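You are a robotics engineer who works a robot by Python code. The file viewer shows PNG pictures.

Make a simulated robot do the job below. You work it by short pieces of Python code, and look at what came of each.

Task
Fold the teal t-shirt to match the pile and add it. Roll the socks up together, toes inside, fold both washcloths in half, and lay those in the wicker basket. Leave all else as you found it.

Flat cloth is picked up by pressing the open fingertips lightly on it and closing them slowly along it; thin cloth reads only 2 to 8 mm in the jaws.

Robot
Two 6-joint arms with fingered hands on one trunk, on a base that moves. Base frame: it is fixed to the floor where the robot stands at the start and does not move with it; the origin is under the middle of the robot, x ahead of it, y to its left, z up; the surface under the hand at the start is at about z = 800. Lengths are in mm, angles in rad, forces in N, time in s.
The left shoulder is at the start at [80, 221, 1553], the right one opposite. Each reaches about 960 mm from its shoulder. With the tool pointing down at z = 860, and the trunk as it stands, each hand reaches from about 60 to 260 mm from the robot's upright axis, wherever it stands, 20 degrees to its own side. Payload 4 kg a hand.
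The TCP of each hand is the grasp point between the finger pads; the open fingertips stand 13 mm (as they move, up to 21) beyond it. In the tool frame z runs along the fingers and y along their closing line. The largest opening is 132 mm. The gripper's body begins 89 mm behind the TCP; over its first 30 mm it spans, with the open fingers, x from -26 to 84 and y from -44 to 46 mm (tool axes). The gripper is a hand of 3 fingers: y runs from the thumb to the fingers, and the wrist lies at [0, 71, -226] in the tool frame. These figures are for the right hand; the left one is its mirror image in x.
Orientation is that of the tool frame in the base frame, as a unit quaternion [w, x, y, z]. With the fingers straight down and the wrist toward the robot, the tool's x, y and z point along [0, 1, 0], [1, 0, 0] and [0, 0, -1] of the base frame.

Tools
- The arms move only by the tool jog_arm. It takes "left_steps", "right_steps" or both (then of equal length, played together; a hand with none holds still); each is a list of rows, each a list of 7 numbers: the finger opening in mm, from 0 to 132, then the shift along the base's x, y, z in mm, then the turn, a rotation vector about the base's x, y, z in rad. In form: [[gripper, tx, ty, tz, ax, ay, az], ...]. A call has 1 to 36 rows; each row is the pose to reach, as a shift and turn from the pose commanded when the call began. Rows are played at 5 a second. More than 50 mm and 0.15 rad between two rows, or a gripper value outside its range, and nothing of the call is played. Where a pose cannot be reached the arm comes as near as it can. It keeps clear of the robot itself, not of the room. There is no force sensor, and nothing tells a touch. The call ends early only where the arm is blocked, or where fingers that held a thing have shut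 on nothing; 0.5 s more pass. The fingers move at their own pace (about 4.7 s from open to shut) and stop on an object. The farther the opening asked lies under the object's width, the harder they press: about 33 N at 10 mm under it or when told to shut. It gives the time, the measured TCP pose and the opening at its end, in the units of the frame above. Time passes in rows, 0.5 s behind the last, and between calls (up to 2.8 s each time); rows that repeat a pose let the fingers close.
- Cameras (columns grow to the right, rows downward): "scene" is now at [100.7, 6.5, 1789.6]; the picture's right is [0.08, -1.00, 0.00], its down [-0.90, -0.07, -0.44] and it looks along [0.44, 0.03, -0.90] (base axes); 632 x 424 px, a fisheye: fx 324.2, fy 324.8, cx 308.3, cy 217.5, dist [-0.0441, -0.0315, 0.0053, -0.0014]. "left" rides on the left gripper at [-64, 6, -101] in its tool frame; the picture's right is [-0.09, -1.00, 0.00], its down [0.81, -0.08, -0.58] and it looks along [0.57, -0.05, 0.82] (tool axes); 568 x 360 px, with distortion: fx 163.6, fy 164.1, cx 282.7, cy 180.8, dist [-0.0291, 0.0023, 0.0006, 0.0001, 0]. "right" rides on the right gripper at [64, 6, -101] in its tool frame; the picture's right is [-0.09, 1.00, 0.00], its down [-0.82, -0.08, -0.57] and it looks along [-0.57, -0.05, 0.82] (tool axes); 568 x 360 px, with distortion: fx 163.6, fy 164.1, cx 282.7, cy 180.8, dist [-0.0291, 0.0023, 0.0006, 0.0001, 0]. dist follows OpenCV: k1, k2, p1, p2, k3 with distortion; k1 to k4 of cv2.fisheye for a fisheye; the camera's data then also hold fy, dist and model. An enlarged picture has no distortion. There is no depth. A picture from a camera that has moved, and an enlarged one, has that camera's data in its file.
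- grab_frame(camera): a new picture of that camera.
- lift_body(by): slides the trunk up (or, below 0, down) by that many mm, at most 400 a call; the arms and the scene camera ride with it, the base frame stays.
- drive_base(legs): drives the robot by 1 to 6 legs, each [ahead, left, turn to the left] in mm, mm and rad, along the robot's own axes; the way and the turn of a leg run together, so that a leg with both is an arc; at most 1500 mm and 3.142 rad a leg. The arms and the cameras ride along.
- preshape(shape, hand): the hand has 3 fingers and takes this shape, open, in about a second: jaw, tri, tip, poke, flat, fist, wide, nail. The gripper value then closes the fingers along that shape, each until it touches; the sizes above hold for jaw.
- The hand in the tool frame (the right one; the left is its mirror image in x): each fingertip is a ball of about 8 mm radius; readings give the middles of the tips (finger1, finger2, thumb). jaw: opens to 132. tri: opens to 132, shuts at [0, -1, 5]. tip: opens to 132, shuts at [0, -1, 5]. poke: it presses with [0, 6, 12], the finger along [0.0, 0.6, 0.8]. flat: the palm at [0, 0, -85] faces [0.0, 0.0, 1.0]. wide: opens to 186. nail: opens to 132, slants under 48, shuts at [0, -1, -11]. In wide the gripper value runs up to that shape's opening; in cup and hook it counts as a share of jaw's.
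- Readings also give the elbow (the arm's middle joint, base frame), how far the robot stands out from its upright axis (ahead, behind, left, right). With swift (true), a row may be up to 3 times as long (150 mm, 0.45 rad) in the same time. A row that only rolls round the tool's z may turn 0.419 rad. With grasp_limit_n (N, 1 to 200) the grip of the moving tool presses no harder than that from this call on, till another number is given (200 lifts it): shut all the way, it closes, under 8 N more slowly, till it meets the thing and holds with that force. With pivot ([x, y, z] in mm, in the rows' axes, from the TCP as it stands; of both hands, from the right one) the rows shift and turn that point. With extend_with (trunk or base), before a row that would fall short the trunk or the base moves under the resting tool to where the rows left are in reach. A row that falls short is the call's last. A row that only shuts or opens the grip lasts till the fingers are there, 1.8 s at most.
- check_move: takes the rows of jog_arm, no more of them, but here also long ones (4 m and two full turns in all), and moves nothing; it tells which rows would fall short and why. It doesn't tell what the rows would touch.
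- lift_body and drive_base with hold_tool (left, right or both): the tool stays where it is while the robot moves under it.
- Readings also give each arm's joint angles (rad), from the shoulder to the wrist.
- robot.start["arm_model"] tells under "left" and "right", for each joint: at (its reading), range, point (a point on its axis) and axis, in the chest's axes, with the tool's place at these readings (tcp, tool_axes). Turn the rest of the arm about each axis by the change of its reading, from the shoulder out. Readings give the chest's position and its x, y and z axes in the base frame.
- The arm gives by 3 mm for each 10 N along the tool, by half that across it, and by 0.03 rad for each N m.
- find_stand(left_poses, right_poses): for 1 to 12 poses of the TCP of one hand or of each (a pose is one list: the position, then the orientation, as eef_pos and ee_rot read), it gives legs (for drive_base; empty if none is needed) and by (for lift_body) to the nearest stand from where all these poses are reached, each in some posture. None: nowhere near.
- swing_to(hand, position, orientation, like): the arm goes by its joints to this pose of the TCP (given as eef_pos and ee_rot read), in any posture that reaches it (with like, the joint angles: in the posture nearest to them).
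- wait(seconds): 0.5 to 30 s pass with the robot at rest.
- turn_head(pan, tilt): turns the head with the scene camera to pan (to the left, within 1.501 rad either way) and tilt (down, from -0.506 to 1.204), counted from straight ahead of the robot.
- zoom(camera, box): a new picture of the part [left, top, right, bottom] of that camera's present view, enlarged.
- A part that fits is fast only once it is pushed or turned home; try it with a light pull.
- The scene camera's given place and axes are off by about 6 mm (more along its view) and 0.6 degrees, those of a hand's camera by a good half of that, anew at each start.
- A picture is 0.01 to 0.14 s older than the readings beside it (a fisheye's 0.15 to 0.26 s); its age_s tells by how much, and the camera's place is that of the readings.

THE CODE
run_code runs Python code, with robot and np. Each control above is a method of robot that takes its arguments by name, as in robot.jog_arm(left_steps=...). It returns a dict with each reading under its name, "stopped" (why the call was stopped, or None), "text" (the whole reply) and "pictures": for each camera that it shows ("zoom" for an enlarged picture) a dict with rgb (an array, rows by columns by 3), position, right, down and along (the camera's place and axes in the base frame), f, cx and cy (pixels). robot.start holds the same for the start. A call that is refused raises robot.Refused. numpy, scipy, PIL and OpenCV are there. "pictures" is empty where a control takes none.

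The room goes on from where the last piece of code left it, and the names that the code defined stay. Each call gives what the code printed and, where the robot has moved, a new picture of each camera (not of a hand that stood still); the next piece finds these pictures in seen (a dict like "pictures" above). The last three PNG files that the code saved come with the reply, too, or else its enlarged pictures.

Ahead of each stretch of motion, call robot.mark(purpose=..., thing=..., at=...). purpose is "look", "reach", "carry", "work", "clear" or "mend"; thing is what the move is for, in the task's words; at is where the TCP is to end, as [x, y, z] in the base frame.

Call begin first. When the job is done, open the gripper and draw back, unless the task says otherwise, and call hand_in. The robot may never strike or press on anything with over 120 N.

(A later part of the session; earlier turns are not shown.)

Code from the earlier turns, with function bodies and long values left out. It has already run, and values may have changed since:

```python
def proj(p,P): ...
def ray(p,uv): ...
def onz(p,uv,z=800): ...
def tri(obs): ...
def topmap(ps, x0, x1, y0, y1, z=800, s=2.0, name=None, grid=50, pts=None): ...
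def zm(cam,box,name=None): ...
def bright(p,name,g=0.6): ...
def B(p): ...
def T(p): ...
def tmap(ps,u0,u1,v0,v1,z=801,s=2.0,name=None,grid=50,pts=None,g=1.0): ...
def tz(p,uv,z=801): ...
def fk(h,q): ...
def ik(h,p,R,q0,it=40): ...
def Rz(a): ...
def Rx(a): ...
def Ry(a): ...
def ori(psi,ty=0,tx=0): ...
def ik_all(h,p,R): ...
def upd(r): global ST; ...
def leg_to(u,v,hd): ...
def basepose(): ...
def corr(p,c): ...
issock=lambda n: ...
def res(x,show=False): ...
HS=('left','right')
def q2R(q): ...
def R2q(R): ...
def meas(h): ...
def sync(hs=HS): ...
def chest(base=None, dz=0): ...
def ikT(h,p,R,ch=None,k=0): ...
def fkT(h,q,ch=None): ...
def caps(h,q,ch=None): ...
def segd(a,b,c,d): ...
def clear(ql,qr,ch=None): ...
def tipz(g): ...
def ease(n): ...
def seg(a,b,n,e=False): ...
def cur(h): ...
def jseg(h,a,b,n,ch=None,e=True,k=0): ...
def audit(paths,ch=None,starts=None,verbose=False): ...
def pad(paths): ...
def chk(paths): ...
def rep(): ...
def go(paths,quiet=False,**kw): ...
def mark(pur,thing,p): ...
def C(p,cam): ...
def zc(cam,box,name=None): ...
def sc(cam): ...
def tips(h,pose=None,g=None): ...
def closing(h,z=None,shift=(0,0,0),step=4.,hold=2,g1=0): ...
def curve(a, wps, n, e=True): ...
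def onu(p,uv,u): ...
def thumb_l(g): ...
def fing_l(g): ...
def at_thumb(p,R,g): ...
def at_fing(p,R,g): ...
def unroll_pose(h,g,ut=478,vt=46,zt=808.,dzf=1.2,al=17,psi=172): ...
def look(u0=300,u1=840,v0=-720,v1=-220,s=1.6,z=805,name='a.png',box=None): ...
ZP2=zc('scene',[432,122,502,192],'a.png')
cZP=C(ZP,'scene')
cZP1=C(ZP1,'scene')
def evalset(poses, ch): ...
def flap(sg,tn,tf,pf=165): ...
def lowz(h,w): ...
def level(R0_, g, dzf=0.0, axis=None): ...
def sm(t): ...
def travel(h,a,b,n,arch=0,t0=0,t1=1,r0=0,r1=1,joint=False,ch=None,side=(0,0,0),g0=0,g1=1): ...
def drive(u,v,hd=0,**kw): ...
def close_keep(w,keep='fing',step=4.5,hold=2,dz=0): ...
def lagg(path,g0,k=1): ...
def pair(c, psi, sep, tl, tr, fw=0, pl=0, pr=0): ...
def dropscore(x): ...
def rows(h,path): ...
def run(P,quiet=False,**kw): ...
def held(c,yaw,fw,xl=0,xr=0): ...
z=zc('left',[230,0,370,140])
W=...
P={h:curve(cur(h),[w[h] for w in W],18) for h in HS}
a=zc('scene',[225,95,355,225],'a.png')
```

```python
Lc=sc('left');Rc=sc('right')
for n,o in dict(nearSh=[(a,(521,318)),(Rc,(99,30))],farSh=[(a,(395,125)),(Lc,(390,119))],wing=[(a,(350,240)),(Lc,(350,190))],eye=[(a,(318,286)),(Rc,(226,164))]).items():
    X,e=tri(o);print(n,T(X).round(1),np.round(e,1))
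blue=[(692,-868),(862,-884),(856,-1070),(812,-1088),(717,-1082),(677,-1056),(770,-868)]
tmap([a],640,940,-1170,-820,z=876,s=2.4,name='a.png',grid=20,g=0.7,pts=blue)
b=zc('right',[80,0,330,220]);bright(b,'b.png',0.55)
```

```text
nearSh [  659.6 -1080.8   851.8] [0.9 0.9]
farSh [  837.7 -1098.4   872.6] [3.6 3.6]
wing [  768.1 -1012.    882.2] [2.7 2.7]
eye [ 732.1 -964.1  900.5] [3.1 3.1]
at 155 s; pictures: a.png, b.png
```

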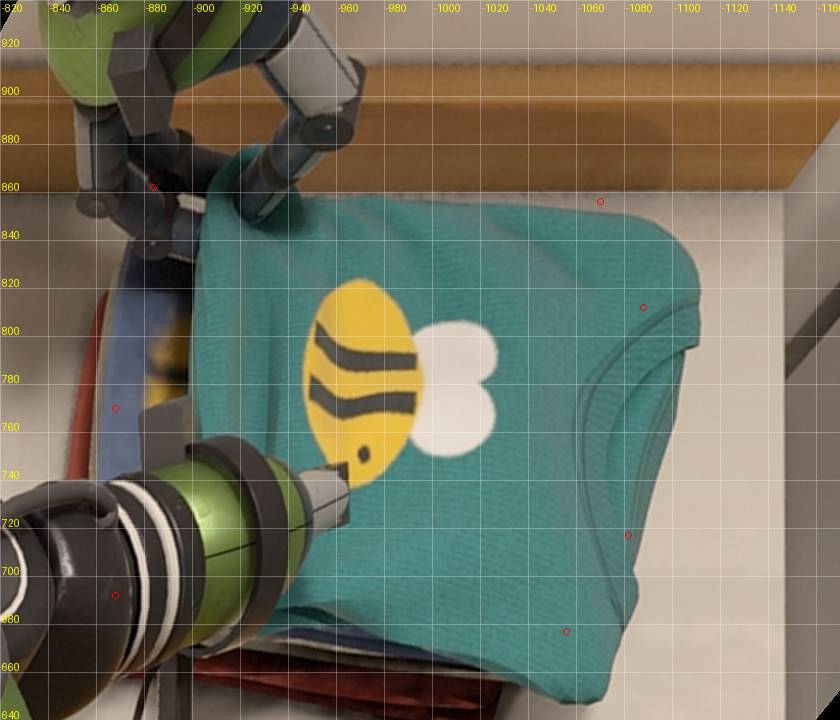

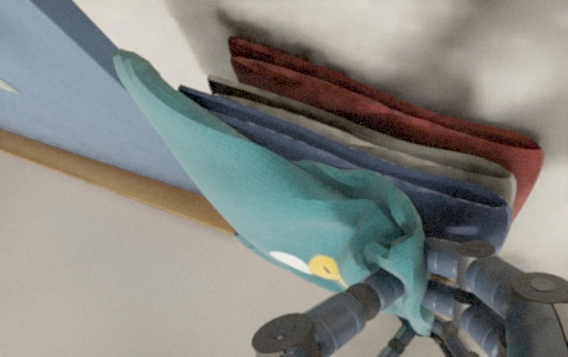

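```python
for z in(860,870,880,890):
    print(z,[tz(p,uv,z)[:,:2].round(0).tolist() for p,uv in((cZP,[(240,530),(632,452)]),(ZP2,[(100,524),(632,552)]),(a,[(280,532),(632,298)]),(cZP1,[(204,560),(632,585)]))])
def campts(h,w):
    sx=1 if h=='right' else -1
    return np.array([[sx*x,y,z] for x in(55,88) for y in(-12,24) for z in(-89,-122)])@w[1].T+w[0]
for w in(cur('right'),held((781,-886,884),-91,40,2,10)['right'],held((781,-886,884),-91,40,2,-4)['right']):
    q=campts('right',w);print(q[np.argsort(q[:,2])[:3]].round(0).tolist(),lowz('right',w).round())
```

```text
860 [[[614.0, -850.0], [620.0, -1124.0]], [[619.0, -853.0], [623.0, -1116.0]], [[613.0, -847.0], [624.0, -1150.0]], [[615.0, -905.0], [618.0, -1106.0]]]
870 [[[608.0, -841.0], [615.0, -1112.0]], [[612.0, -848.0], [617.0, -1108.0]], [[608.0, -845.0], [619.0, -1144.0]], [[611.0, -900.0], [614.0, -1099.0]]]
880 [[[603.0, -832.0], [609.0, -1100.0]], [[605.0, -843.0], [610.0, -1100.0]], [[603.0, -842.0], [614.0, -1138.0]], [[607.0, -895.0], [610.0, -1092.0]]]
890 [[[597.0, -823.0], [603.0, -1088.0]], [[599.0, -838.0], [603.0, -1092.0]], [[598.0, -840.0], [609.0, -1132.0]], [[603.0, -891.0], [606.0, -1085.0]]]
[[586.0, -875.0, 907.0], [585.0, -907.0, 923.0], [613.0, -867.0, 925.0]] 878.0
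[[592.0, -859.0, 891.0], [593.0, -891.0, 907.0], [619.0, -850.0, 909.0]] 862.0
[[602.0, -840.0, 914.0], [632.0, -835.0, 926.0], [600.0, -872.0, 929.0]] 864.0
at 155 s; pictures: none, as the robot has not moved
```

```python
W=held((781,-887,888),-91.5,40,-3,3);W['right']=(W['right'][0]+[0,0,6],W['right'][1],0)
q=campts('right',W['right']);print(q[np.argsort(q[:,2])[:2]].round(0).tolist())
P={h:seg(cur(h),W[h],6,True) for h in HS};audit(P)
r=run(P)
a=zc('scene',[225,95,355,225],'b.png')
tmap([a],640,940,-1170,-820,z=876,s=2.4,name='a.png',grid=20,g=0.7,pts=blue)
```

```text
[[596.0, -849.0, 913.0], [625.0, -842.0, 928.0]]
left n 6 step 7 mm 0.014 rad, dq 0.04, margin 0.47, |j6|min 1.19 bad []
right n 6 step 5 mm 0.021 rad, dq 0.04, margin 0.64, |j6|min 1.17 bad []
arm clearance 31 at 5
["left joints allow a turn about the tool's z of: [0.175, -1.222]", "right joints allow a turn about the tool's z of: [4.363, -1.396]"]
left pos [ 845.5 -888.4  887.2] err [ 0.6  0.2 -0.8] rot err [-0.005  0.002 -0.002] gap 15.1 [[-11.7, 10.9, 3.1], [12.1, 12.2, 4.1], [-0.6, -6.2, -0.9]]
right pos [ 717.  -884.5  894. ] err [0.  0.8 0. ] rot err [-0.003  0.005  0.001] gap 8.3 [[11.9, 12.0, 4.3], [-12.2, 11.2, 5.3], [0.0, -9.2, 2.0]]
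t 157.1 chest z 1447.4 base [ 123.23  -601.538   -0.704]
at 157 s; pictures: scene, right, left, b.png, a.png
```

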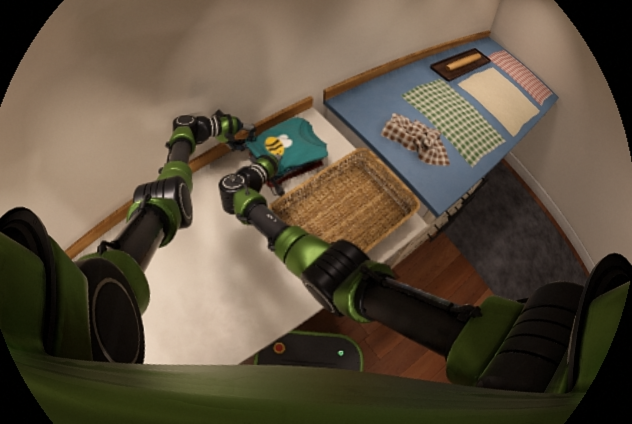

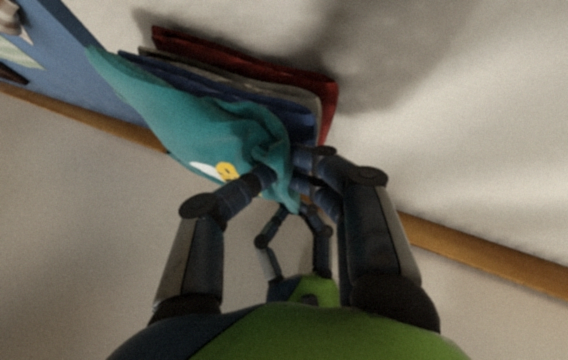

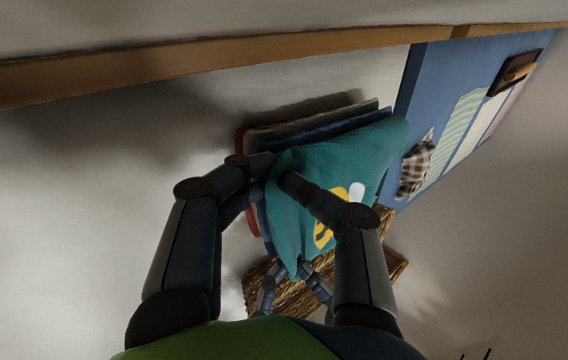

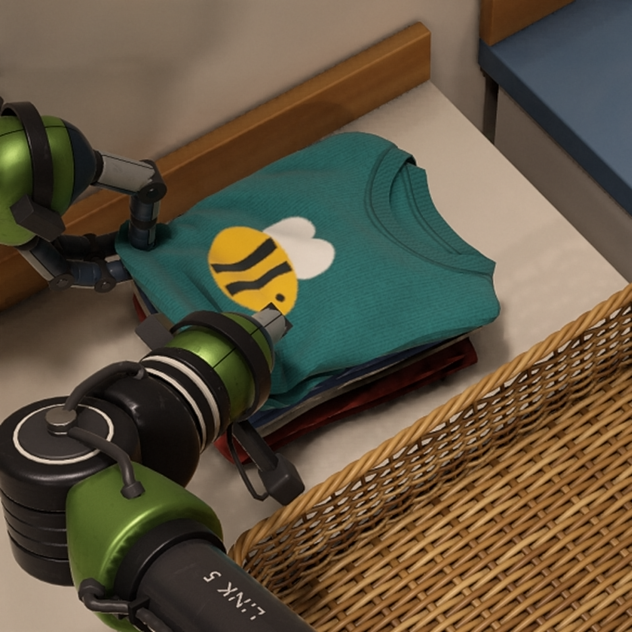

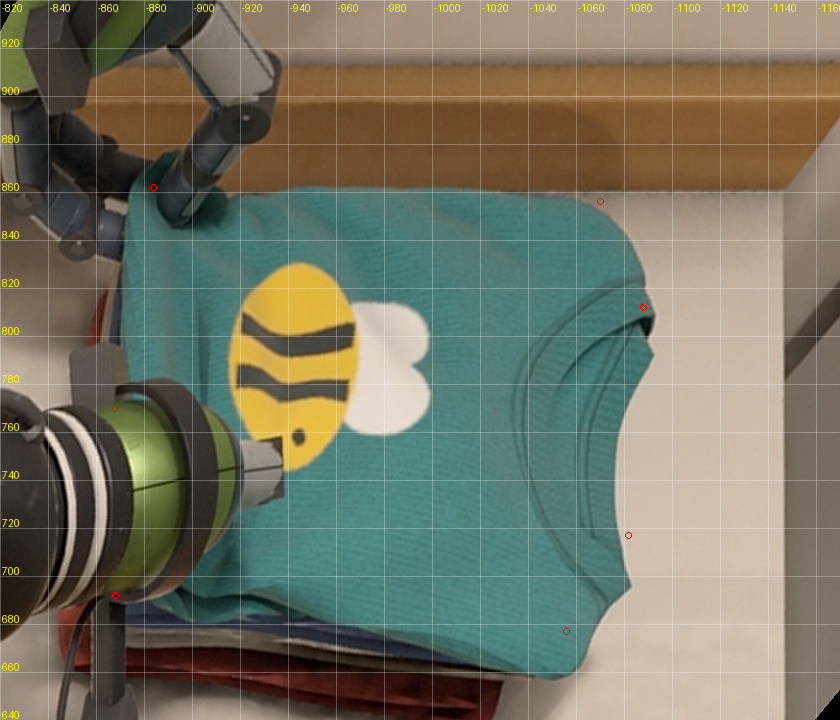

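```python
P={}
for h in HS:
    a=cur(h);w1=(a[0]+[0,3,4],a[1],40)
    P[h]=seg((a[0],a[1],8),w1,6)+curve(w1,[(a[0]+[-3,40,16],a[1],44),(a[0]+[-35,130,70],a[1],44)],8)
audit(P)
mark('clear','teal t-shirt',P['right'][-1][0])
r=run(P)
a=zc('scene',[235,100,345,200],'b.png')
tmap([a],640,940,-1170,-820,z=876,s=2.4,name='a.png',grid=20,g=0.7,pts=blue)
```

```text
left n 14 step 24 mm 0.000 rad, dq 0.11, margin 0.43, |j6|min 1.25 bad []
right n 14 step 24 mm 0.000 rad, dq 0.06, margin 0.47, |j6|min 1.24 bad []
arm clearance -43 at 13
NOT RUN: right hand would fall short: row 12, 13, 14 (row 12: the arm would meet the other arm; short by 4.0 mm and 0.0 rad; the last pose is in reach with the trunk moved by 50.0 mm; with extend_with the robot looks for a place from which the rows are in reach)
left n 14 step 24 mm 0.000 rad, dq 0.11, margin 0.43, |j6|min 1.25 bad []
right n 14 step 24 mm 0.000 rad, dq 0.06, margin 0.47, |j6|min 1.24 bad []
arm clearance -43 at 13
at 157 s; pictures: scene, b.png, a.png
```

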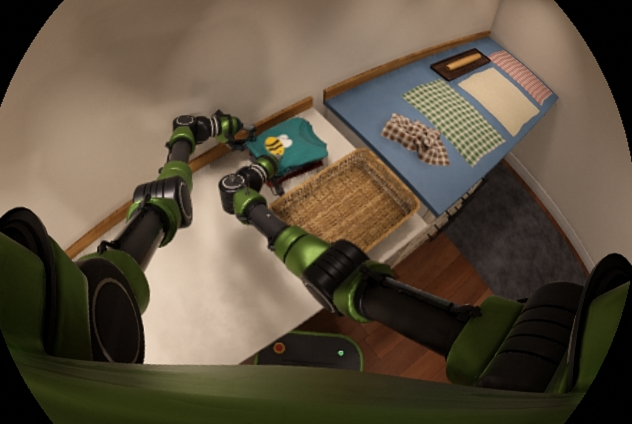

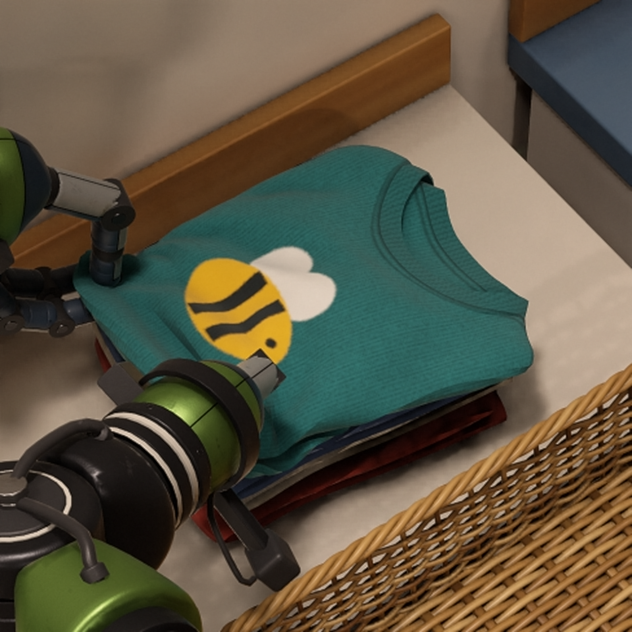

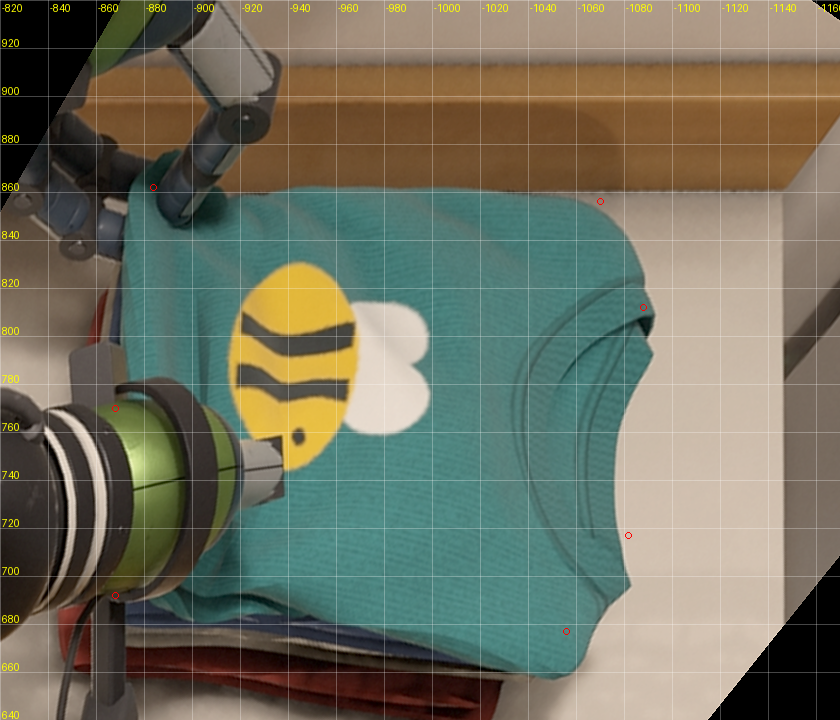

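```python
P={}
for h,d in(('left',[-15,130,70]),('right',[-130,50,70])):
    a=cur(h);w1=(a[0]+[0,3,4],a[1],40)
    P[h]=seg((a[0],a[1],8),w1,6)+curve(w1,[(a[0]+[-6 if h=='right' else 0,34,18],a[1],44),(a[0]+d,a[1],44)],8)
audit(P)
r=run(P)
a=zc('scene',[235,100,345,200],'b.png')
tmap([a],640,940,-1170,-820,z=876,s=2.4,name='a.png',grid=20,g=0.7,pts=blue)
```

```text
left n 14 step 23 mm 0.000 rad, dq 0.10, margin 0.43, |j6|min 1.25 bad []
right n 14 step 29 mm 0.000 rad, dq 0.16, margin 0.50, |j6|min 1.24 bad []
arm clearance 5 at 7
["left joints allow a turn about the tool's z of: [0.698, -1.222]", "right joints allow a turn about the tool's z of: [1.047, -1.396]"]
left pos [ 830.2 -757.6  957.5] err [ 0.2  1.  -0.5] rot err [-0.006  0.001  0.001] gap 42.5 [[-11.6, 30.3, 5.0], [11.8, 29.0, 5.8], [0.3, -31.0, 5.4]]
right pos [ 586.2 -834.5  964. ] err [-0.8  0.8 -0. ] rot err [-0.001  0.003  0.002] gap 42.5 [[12.0, 30.2, 5.5], [-12.4, 30.3, 6.3], [-0.3, -31.3, 5.4]]
t 165.2 chest z 1447.4 base [ 123.23  -601.538   -0.704]
at 165 s; pictures: scene, right, left, b.png, a.png
```

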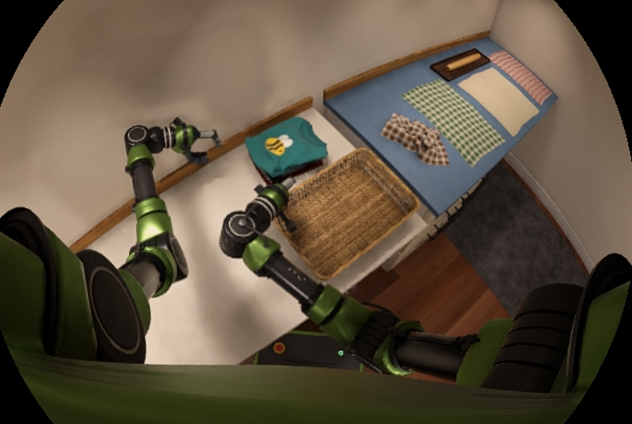

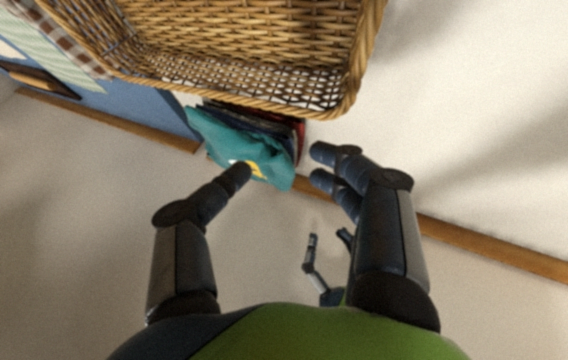

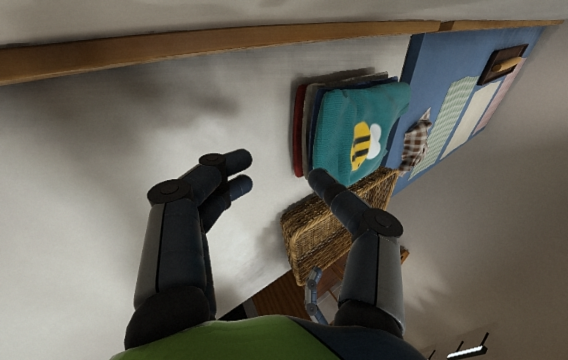

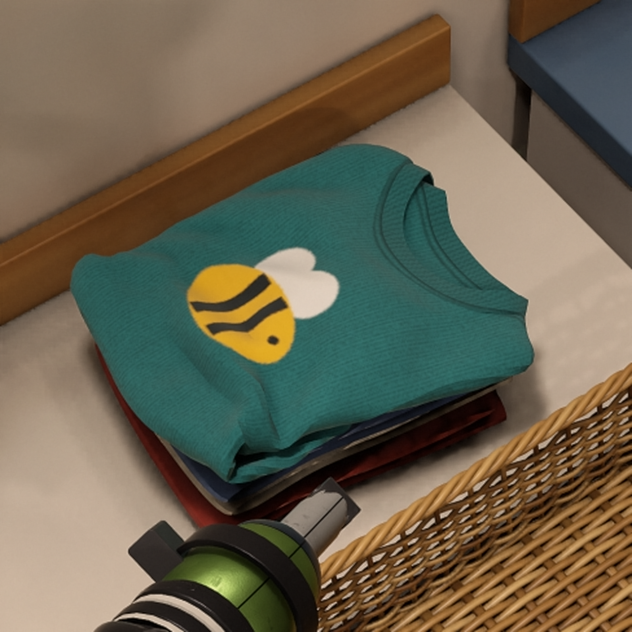

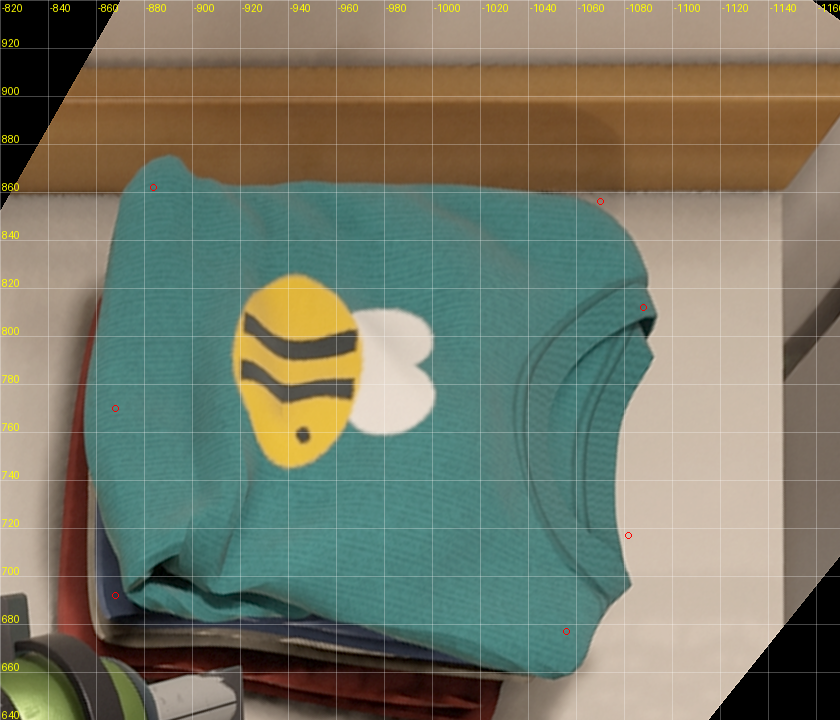

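```python
b=zc('left',[280,60,425,200]);bright(b,'b.png',0.6)
c=zc('right',[175,85,320,200]);bright(c,'c.png',0.6)
Apile=a
```

```text
at 165 s; pictures: b.png, c.png
```

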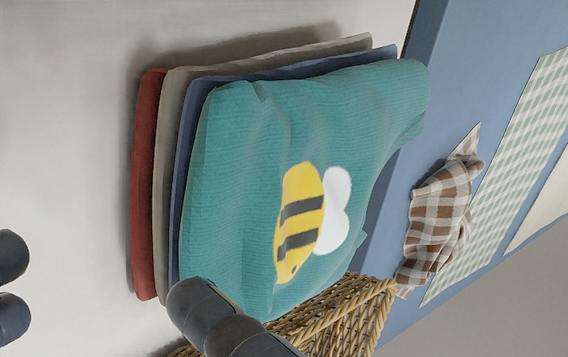

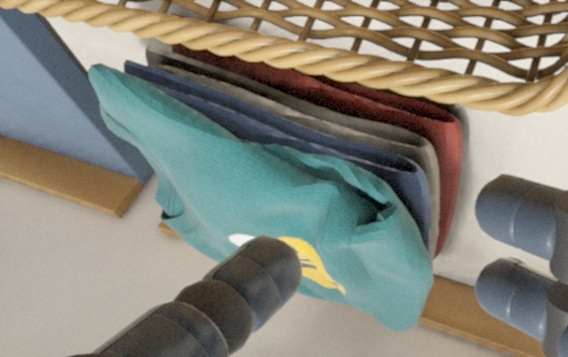

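```python
a=Apile
for n,o in dict(eye=[(a,(273,341)),(b,(293,268))],str1=[(a,(191,306)),(b,(282,213))],str1b=[(a,(265,277)),(b,(322,201))],str2=[(a,(210,329)),(b,(279,251))],wingnotch=[(a,(314,269)),(b,(346,210))],nearSh=[(a,(531,360)),(c,(92,70))],nose=[(a,(236,447)),(c,(385,206))],colfar=[(a,(431,180)),(c,(163,222))]).items():
    X,e=tri(o);print(n,T(X).round(1),np.round(e,1))
```

```text
eye [ 742.  -936.8  898.1] [1.1 1.1]
str1 [ 790.  -913.4  898.4] [0.2 0.2]
str1b [ 783.6 -958.7  895.3] [1.8 1.8]
str2 [ 766.6 -911.5  902.6] [0.7 0.7]
wingnotch [ 770.2 -983.8  898.3] [1.4 1.4]
nearSh [  662.4 -1062.8   868.8] [2.5 2.5]
nose [ 716.9 -893.7  863.3] [1.2 1.2]
colfar [  793.2 -1084.1   888.4] [0.6 0.6]
at 165 s; pictures: none, as the robot has not moved
```

```python
X,e=tri([(cZP,(500,150)),(a,(511,38))]);print('counter top corner',T(X).round(0),e)
X,e=tri([(cZP,(437,176)),(a,(453,87))]);print('table corner',T(X).round(0),e)
def lowfing(R,g): return min((R@(fing_l(g)+[s*12,0,0]) for s in(1,-1)),key=lambda f:f[2])
Rl=level(Rz(-92)@Rx(4)@ori(180),38,dzf=-8);Rr=level(Rz(-92)@Rx(28)@ori(180),38,dzf=-9)
wl=at_thumb((834,-908,877),Rl,38);wr=at_thumb((722,-912,877.5),Rr,38)
print(tips('left',wl[:2],38).round(0),tips('right',wr[:2],38).round(0),campts('right',wr)[:,2].min())
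P={'left':curve(cur('left'),[(wl[0]+[0,25,50],Rl,38),(wl[0]+[0,4,26],Rl,38),wl],14),'right':curve(cur('right'),[(wr[0]+[-25,15,58],Rr,38),(wr[0]+[0,4,28],Rr,38),wr],14)}
audit(P);chk(P)
```

```text
counter top corner [  922. -1246.   809.] [1.063937144917255, 1.0639371449175332]
table corner [  908. -1186.   810.] [1.6076857556588557, 1.6076857556586142]
[[ 824. -854.  869.]
 [ 848. -855.  871.]
 [ 834. -908.  877.]] [[ 714. -858.  868.]
 [ 735. -858.  880.]
 [ 722. -912.  877.]] 915.9133607247896
left n 14 step 15 mm 0.063 rad, dq 0.07, margin 0.46, |j6|min 1.09 bad []
right n 14 step 17 mm 0.058 rad, dq 0.11, margin 0.51, |j6|min 1.15 bad []
arm clearance 18 at 10
every row is in reach
left fingertips at the last pose, as now bent (base frame): [[1052.0, -580.0, 871.0], [1029.0, -587.0, 868.0], [1055.0, -642.0, 877.0]]
right fingertips at the last pose, as now bent (base frame): [[924.0, -621.0, 868.0], [944.0, -615.0, 879.0], [948.0, -677.0, 877.0]]
at 165 s; pictures: scene
```

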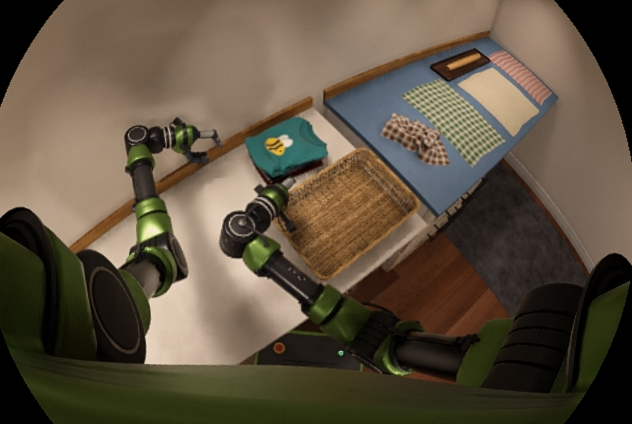

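```python
mark('mend','teal t-shirt',wr[0])
r=run(P);print(tips('left').round(0),tips('right').round(0))
c=zc('right',[170,90,390,260]);bright(c,'c.png',0.55)
b=zc('left',[190,90,390,260]);bright(b,'b.png',0.55)
```

```text
["left joints allow a turn about the tool's z of: [0.698, -0.873]", "right joints allow a turn about the tool's z of: [4.538, -1.222]"]
left pos [ 834.4 -879.3  880.5] err [-0.3  0.8  2.7] rot err [-0.003 -0.004 -0.001] gap 37.4 [[-11.7, 26.3, 5.2], [11.8, 27.6, 6.0], [-0.1, -28.2, 4.4]]
right pos [ 720.7 -883.1  882.3] err [-0.4  1.1  2.5] rot err [-0.004 -0.004 -0.004] gap 37.4 [[11.9, 27.0, 5.6], [-12.2, 28.4, 5.9], [-0.5, -27.7, 4.0]]
t 168.5 chest z 1447.7 base [ 123.326 -601.566   -0.704]
[[ 847. -854.  873.]
 [ 824. -852.  870.]
 [ 834. -908.  879.]] [[ 714. -856.  870.]
 [ 735. -855.  881.]
 [ 722. -911.  880.]]
at 169 s; pictures: scene, right, left, c.png, b.png
```

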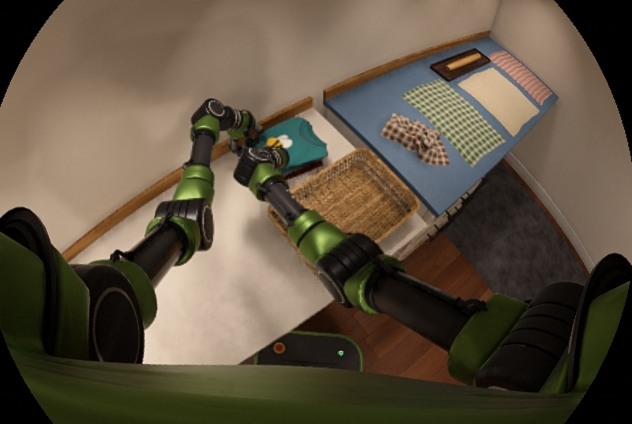

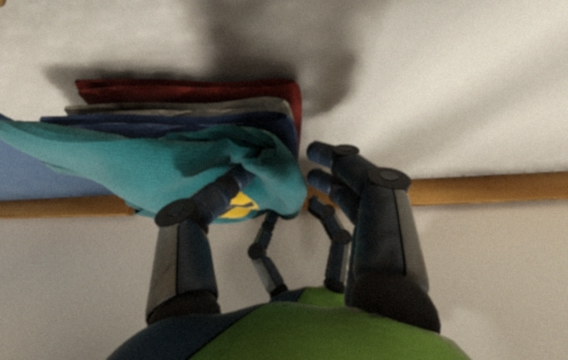

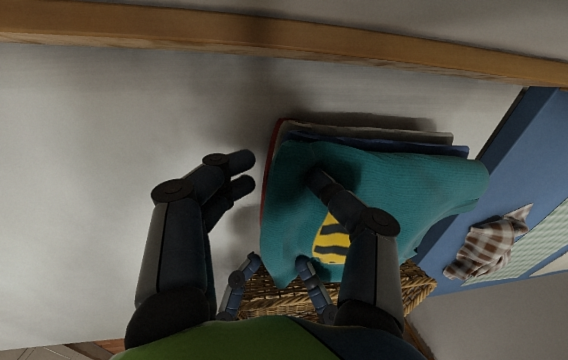

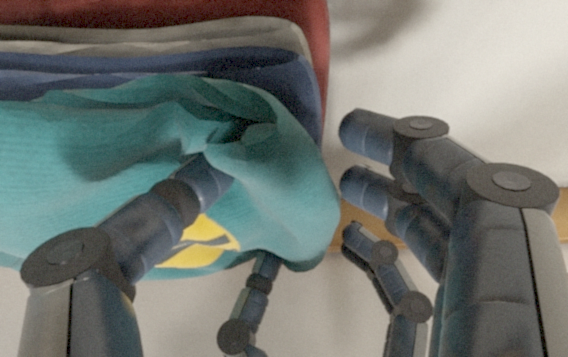

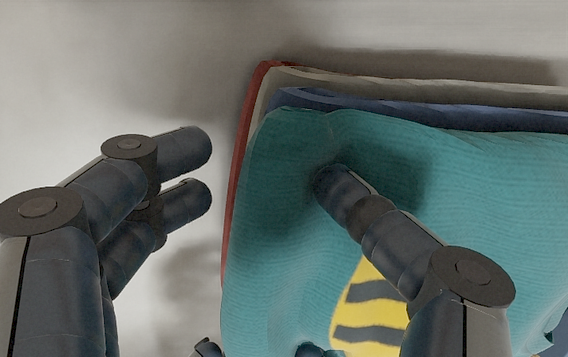

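```python
P={}
for h,tl,th,dz in(('left',4,(834,-908,878),-10),('right',28,(722,-912,878.5),-11)):
    out=[]
    for g in(33,28,23,18,13):
        R=level(Rz(-92)@Rx(tl)@ori(180),g,dzf=dz);out.append(at_thumb(th,R,g))
    out+=[(out[-1][0],out[-1][1],x) for x in(7,0,0,0)]
    P[h]=lagg(out,38)
audit(P)
r=run(P);print(tips('left').round(0),tips('right').round(0))
c=zc('right',[170,90,390,260]);bright(c,'c.png',0.55)
b=zc('left',[190,90,390,260]);bright(b,'b.png',0.55)
```

```text
left n 9 step 2 mm 0.052 rad, dq 0.05, margin 0.82, |j6|min 1.05 bad []
right n 9 step 2 mm 0.045 rad, dq 0.03, margin 0.71, |j6|min 1.15 bad []
arm clearance 23 at 0
["left joints allow a turn about the tool's z of: [0.698, -0.873]", "right joints allow a turn about the tool's z of: [4.538, -1.222]"]
left pos [ 834.7 -890.8  879.1] err [0.4 1.5 1.5] rot err [-0.002 -0.002 -0.   ] gap 14.8 [[-11.8, 9.9, 3.7], [10.8, 9.4, 2.9], [-1.0, -9.9, 1.1]]
right pos [ 719.6 -894.8  880.8] err [-1.1  1.6  1.2] rot err [-0.002  0.002 -0.001] gap 13.3 [[11.1, 13.0, 4.4], [-11.9, 12.6, 4.3], [0.3, -11.1, 2.3]]
t 171.4 chest z 1447.5 base [ 123.23  -601.538   -0.704]
[[ 847. -883.  874.]
 [ 824. -882.  873.]
 [ 835. -901.  881.]] [[ 712. -883.  870.]
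 [ 733. -883.  881.]
 [ 720. -906.  880.]]
at 172 s; pictures: scene, right, left, c.png, b.png
```

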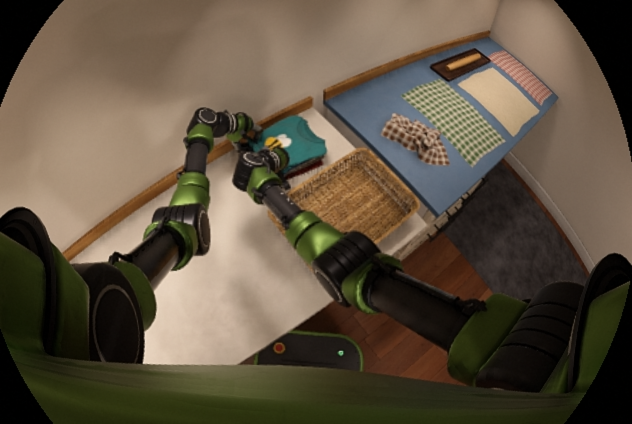

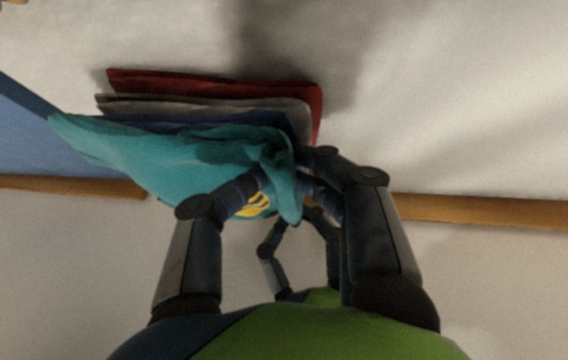

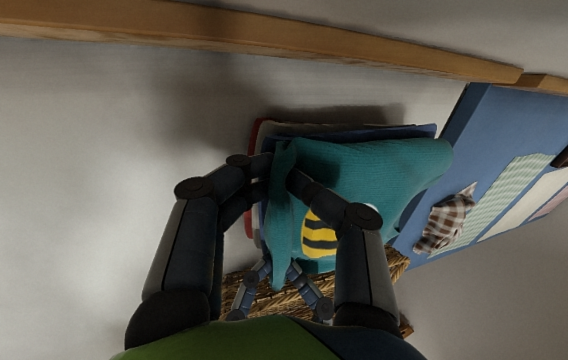

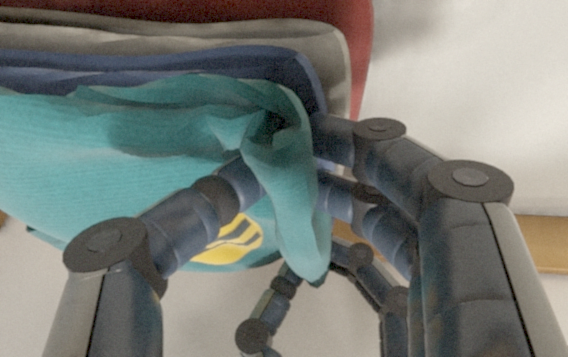

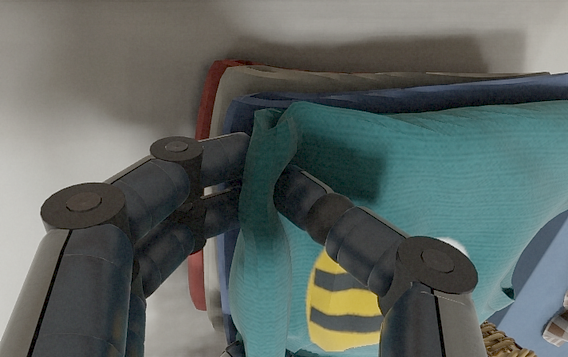

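```python
G={h:cur(h) for h in HS};c0=(G['left'][0]+G['right'][0])/2;print(c0)
off={h:G[h][0]-c0 for h in HS};off['left']=off['left']+[3,0,0];off['right']=off['right']-[3,0,0]
def held2(c,yaw=0,fw=0,xl=0,xr=0):
    Rp=Rz(yaw);A=Rz(-92)
    return {h:(np.array(c,float)+Rp@off[h],Rp@A@Ry(-fw)@Rx(xl if h=='left' else xr)@A.T@G[h][1],0) for h in HS}
W=[held2((777,-905,935),0,8),held2((775,-975,1035),0,14),held2((772,-1040,1088),0,16)]
P={h:curve(G[h],[w[h] for w in W],15) for h in HS}
audit(P)
mark('mend','teal t-shirt',W[-1]['right'][0])
r=run(P)
a=zc('scene',[235,75,365,205],'a.png')
c=zc('right',[190,0,420,230]);bright(c,'c.png',0.55)
b=zc('left',[170,60,390,260]);bright(b,'b.png',0.55)
```

```text
[ 777.4679087  -894.33533548  878.61441115]
left n 15 step 23 mm 0.044 rad, dq 0.05, margin 0.87, |j6|min 1.04 bad []
right n 15 step 23 mm 0.044 rad, dq 0.06, margin 0.69, |j6|min 1.18 bad []
arm clearance 22 at 3
["left joints allow a turn about the tool's z of: [1.222, -0.698]", "right joints allow a turn about the tool's z of: [1.571, -1.047]"]
left pos [  832.4 -1037.5  1086.4] err [ 0.6  0.4 -0.6] rot err [0.002 0.002 0.003] gap 14.4 [[-11.8, 9.9, 3.7], [10.8, 9.4, 2.9], [-1.0, -9.9, 1.1]]
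right pos [  711.1 -1041.7  1088.9] err [-1.1  0.3 -0.1] rot err [-0.004 -0.003  0.002] gap 9.7 [[11.7, 10.7, 4.2], [-12.7, 11.8, 4.8], [0.1, -10.3, 2.7]]
t 175.7 chest z 1447.4 base [ 123.326 -601.566   -0.704]
at 176 s; pictures: scene, right, left, a.png, c.png, b.png
```

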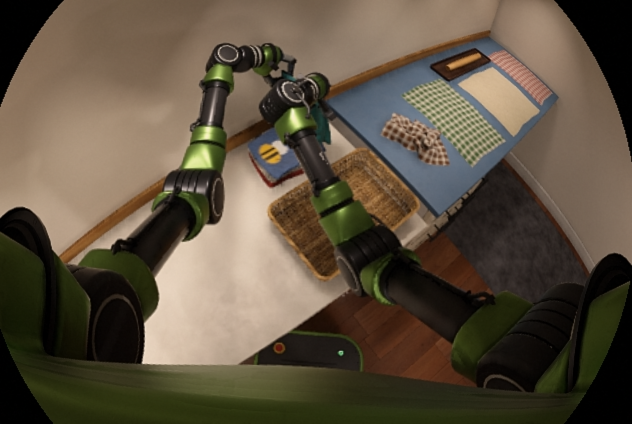

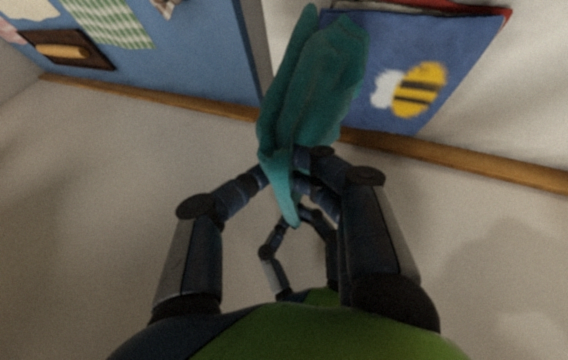

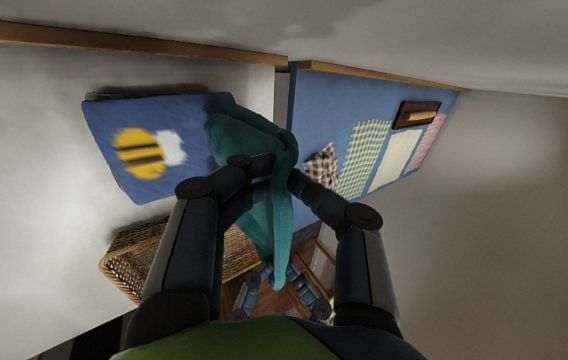

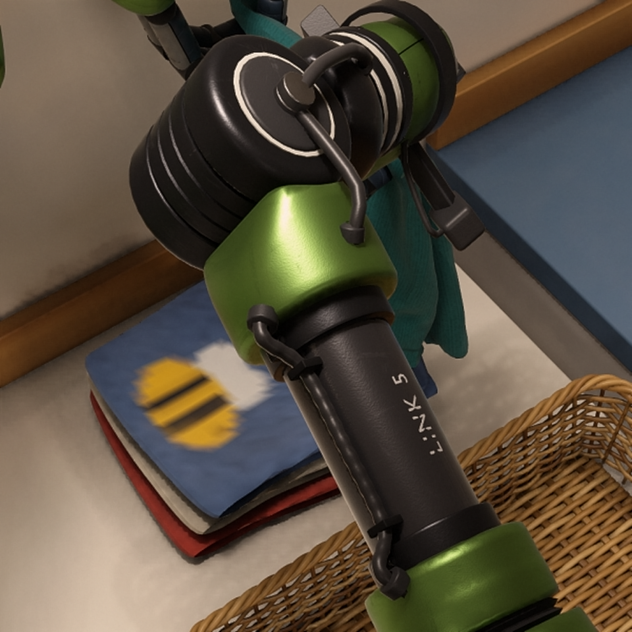

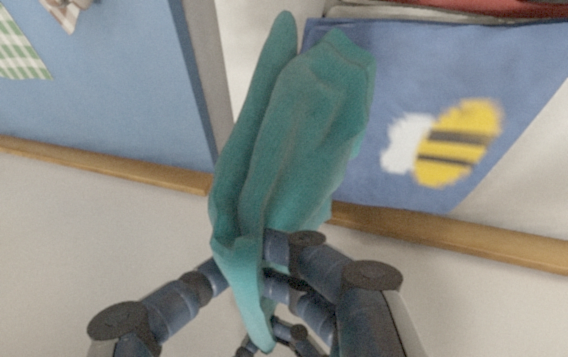

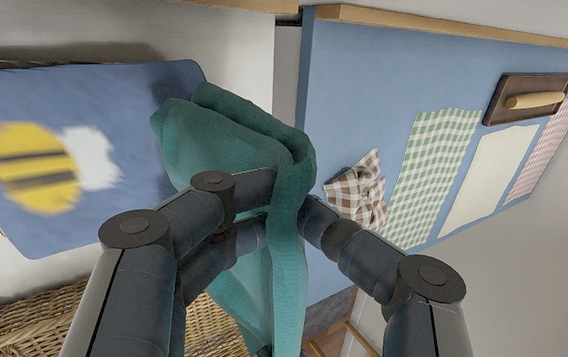

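```python
for n,o in dict(col=[(a,(461,357)),(c,(287,12))],hem=[(a,(418,369)),(c,(335,29))]).items():
    X,e=tri(o);print(n,T(X).round(1),np.round(e,1))
for z in(900,920,940):print(z,tz(c,[(335,29),(373,60),(330,215)],z)[:,:2].round(0).tolist(),tz(b,[(150,120),(170,100),(203,82)],z)[:,:2].round(0).tolist())
```

```text
col [  672.4 -1082.4   904.1] [1.9 1.9]
hem [  678.6 -1048.    909.5] [0.6 0.6]
900 [[681.0, -1050.0], [697.0, -1020.0], [857.0, -1022.0]] [[828.0, -1015.0], [844.0, -1034.0], [857.0, -1064.0]]
920 [[675.0, -1047.0], [690.0, -1019.0], [836.0, -1021.0]] [[833.0, -1013.0], [847.0, -1030.0], [860.0, -1057.0]]
940 [[669.0, -1043.0], [682.0, -1018.0], [815.0, -1019.0]] [[838.0, -1010.0], [851.0, -1026.0], [863.0, -1051.0]]
at 176 s; pictures: none, as the robot has not moved
```

```python
W=[held2((770,-1110,1080),0,14,-10,3),held2((769,-1128,1050),0,14,-14,4),held2((769,-1122,1022),0,14,-14,4),held2((770,-1065,1008),0,14,-8,3),held2((774,-975,952),0,16,-2,2),held2((778,-915,905),0,18,0,0)]
P={h:curve(cur(h),[w[h] for w in W],28) for h in HS}
audit(P)
r=run(P)
a=zc('scene',[225,95,355,225],'b.png')
tmap([a],640,940,-1170,-820,z=876,s=2.4,name='a.png',grid=20,g=0.7,pts=blue)
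c=zc('right',[40,20,340,240]);bright(c,'c.png',0.55)
```

```text
left n 28 step 20 mm 0.032 rad, dq 0.22, margin 0.36, |j6|min 0.94 bad [6, 7, 8, 9, 10, 11, 12, 13]
right n 28 step 20 mm 0.011 rad, dq 0.05, margin 0.62, |j6|min 1.01 bad []
arm clearance 20 at 19
NOT RUN: left hand would fall short: row 7, 8, 9, 10, 11, 12, 13 (row 7: the arm is stretched; short by 6.0 mm and 0.017 rad; another posture of the arm reaches the last pose; with extend_with the robot looks for a place from which the rows are in reach)
left n 28 step 20 mm 0.032 rad, dq 0.22, margin 0.36, |j6|min 0.94 bad [6, 7, 8, 9, 10, 11, 12, 13]
right n 28 step 20 mm 0.011 rad, dq 0.05, margin 0.62, |j6|min 1.01 bad []
arm clearance 20 at 19
at 176 s; pictures: scene, b.png, a.png, c.png
```

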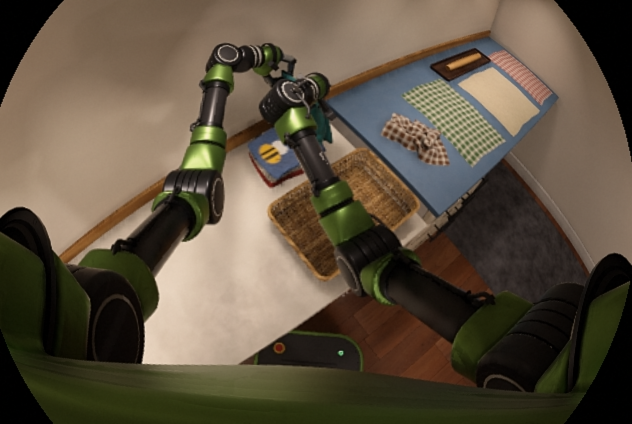

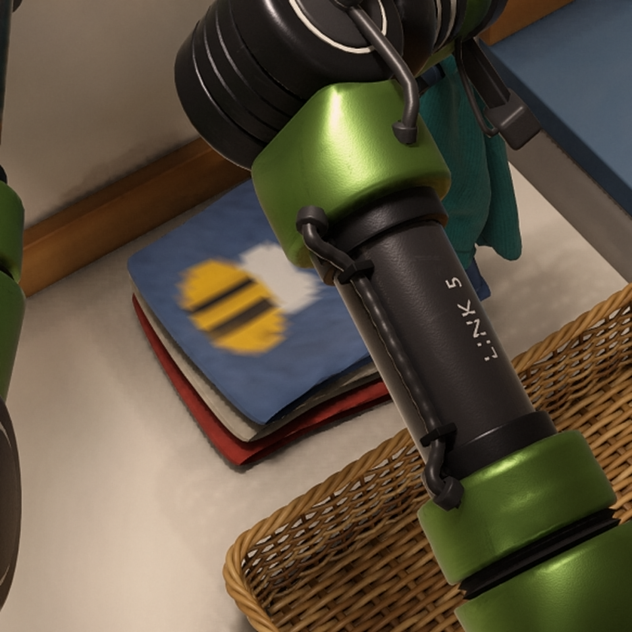

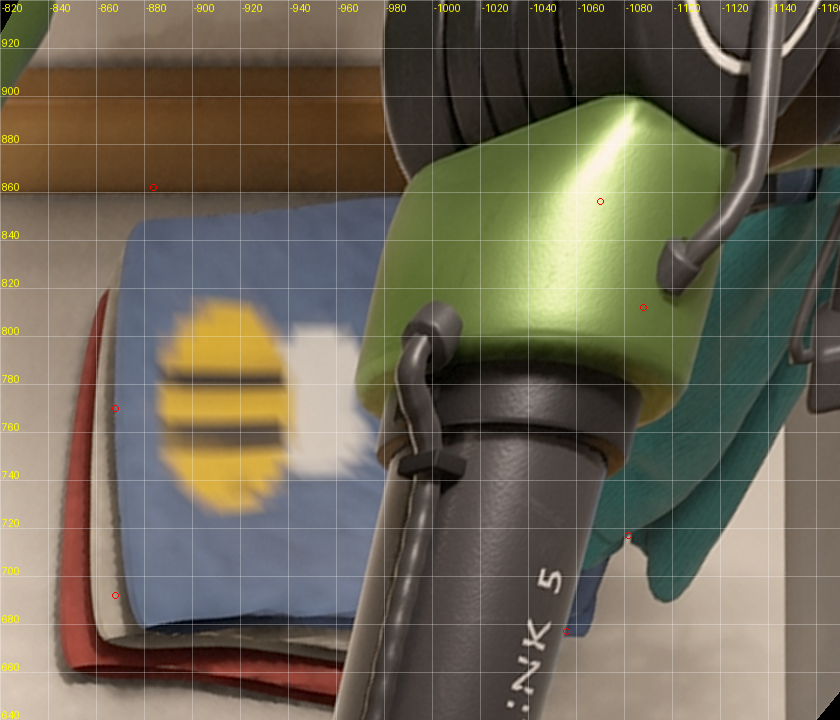

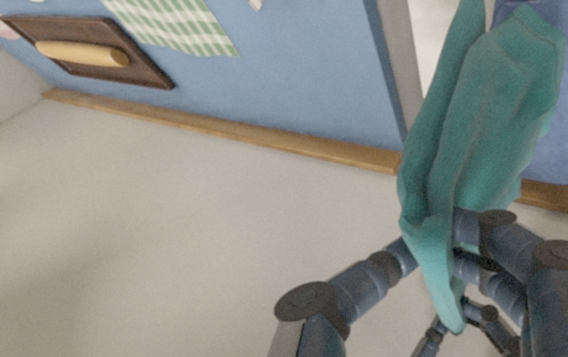

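```python
W=[held2((770,-1104,1080),0,10,-16,5),held2((769,-1122,1050),0,8,-24,8),held2((769,-1116,1022),0,8,-24,8),held2((770,-1062,1008),0,12,-12,5),held2((774,-975,952),0,16,-2,3),held2((778,-915,905),0,18,0,0)]
P={h:curve(cur(h),[w[h] for w in W],28) for h in HS}
audit(P)
r=run(P)
if r:
    a=zc('scene',[225,95,355,225],'b.png')
    tmap([a],640,940,-1170,-820,z=876,s=2.4,name='a.png',grid=20,g=0.7,pts=blue)
    c=zc('right',[40,20,340,240]);bright(c,'c.png',0.55)
```

```text
left n 28 step 20 mm 0.068 rad, dq 0.20, margin 0.47, |j6|min 1.00 bad [5, 6, 7, 8, 9, 10, 11, 12, 13, 14]
right n 28 step 19 mm 0.026 rad, dq 0.05, margin 0.62, |j6|min 0.99 bad []
arm clearance 20 at 17
NOT RUN: left hand would fall short: row 6, 7, 8, 9, 10, 11, 12, 13, 14 (row 6: the arm is stretched; short by 4.0 mm and 0.017 rad; another posture of the arm reaches the last pose; with extend_with the robot looks for a place from which the rows are in reach)
left n 28 step 20 mm 0.068 rad, dq 0.20, margin 0.47, |j6|min 1.00 bad [5, 6, 7, 8, 9, 10, 11, 12, 13, 14]
right n 28 step 19 mm 0.026 rad, dq 0.05, margin 0.62, |j6|min 0.99 bad []
arm clearance 20 at 17
at 176 s; pictures: scene
```

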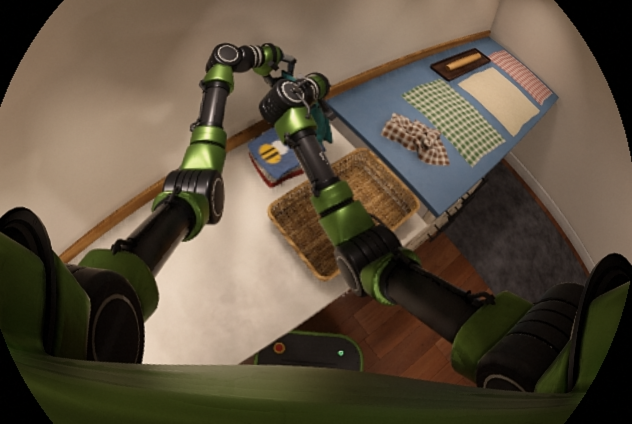

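```python
W=[held2((770,-1110,1080),0,14,8,4),held2((769,-1128,1050),0,14,12,6),held2((769,-1122,1022),0,14,12,6),held2((770,-1065,1008),0,14,6,5),held2((774,-975,952),0,16,0,3),held2((778,-915,905),0,18,-3,1)]
P={h:curve(cur(h),[w[h] for w in W],28) for h in HS}
audit(P)
r=run(P)
if r:
    a=zc('scene',[225,95,355,225],'b.png')
    tmap([a],640,940,-1170,-820,z=876,s=2.4,name='a.png',grid=20,g=0.7,pts=blue)
    c=zc('right',[40,20,340,240]);bright(c,'c.png',0.55)
```

```text
left n 28 step 20 mm 0.031 rad, dq 0.08, margin 0.61, |j6|min 0.67 bad []
right n 28 step 20 mm 0.015 rad, dq 0.05, margin 0.64, |j6|min 0.98 bad []
arm clearance 22 at 27
["left joints allow a turn about the tool's z of: [0.524, -1.047]", "right joints allow a turn about the tool's z of: [4.363, -1.396]"]
left pos [ 837.6 -912.2  904.1] err [-0.2  0.8  0.1] rot err [-0.001 -0.002  0.003] gap 14.4 [[-11.8, 9.9, 3.7], [10.8, 9.4, 2.9], [-1.0, -9.9, 1.1]]
right pos [ 717.3 -916.2  906.4] err [-0.9  0.8  0.4] rot err [ 0.    -0.002  0.003] gap 9.7 [[11.7, 10.7, 4.2], [-12.7, 11.8, 4.8], [0.1, -10.3, 2.7]]
t 183.1 chest z 1447.4 base [ 123.326 -601.566   -0.704]
at 183 s; pictures: scene, right, left, b.png, a.png, c.png
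```

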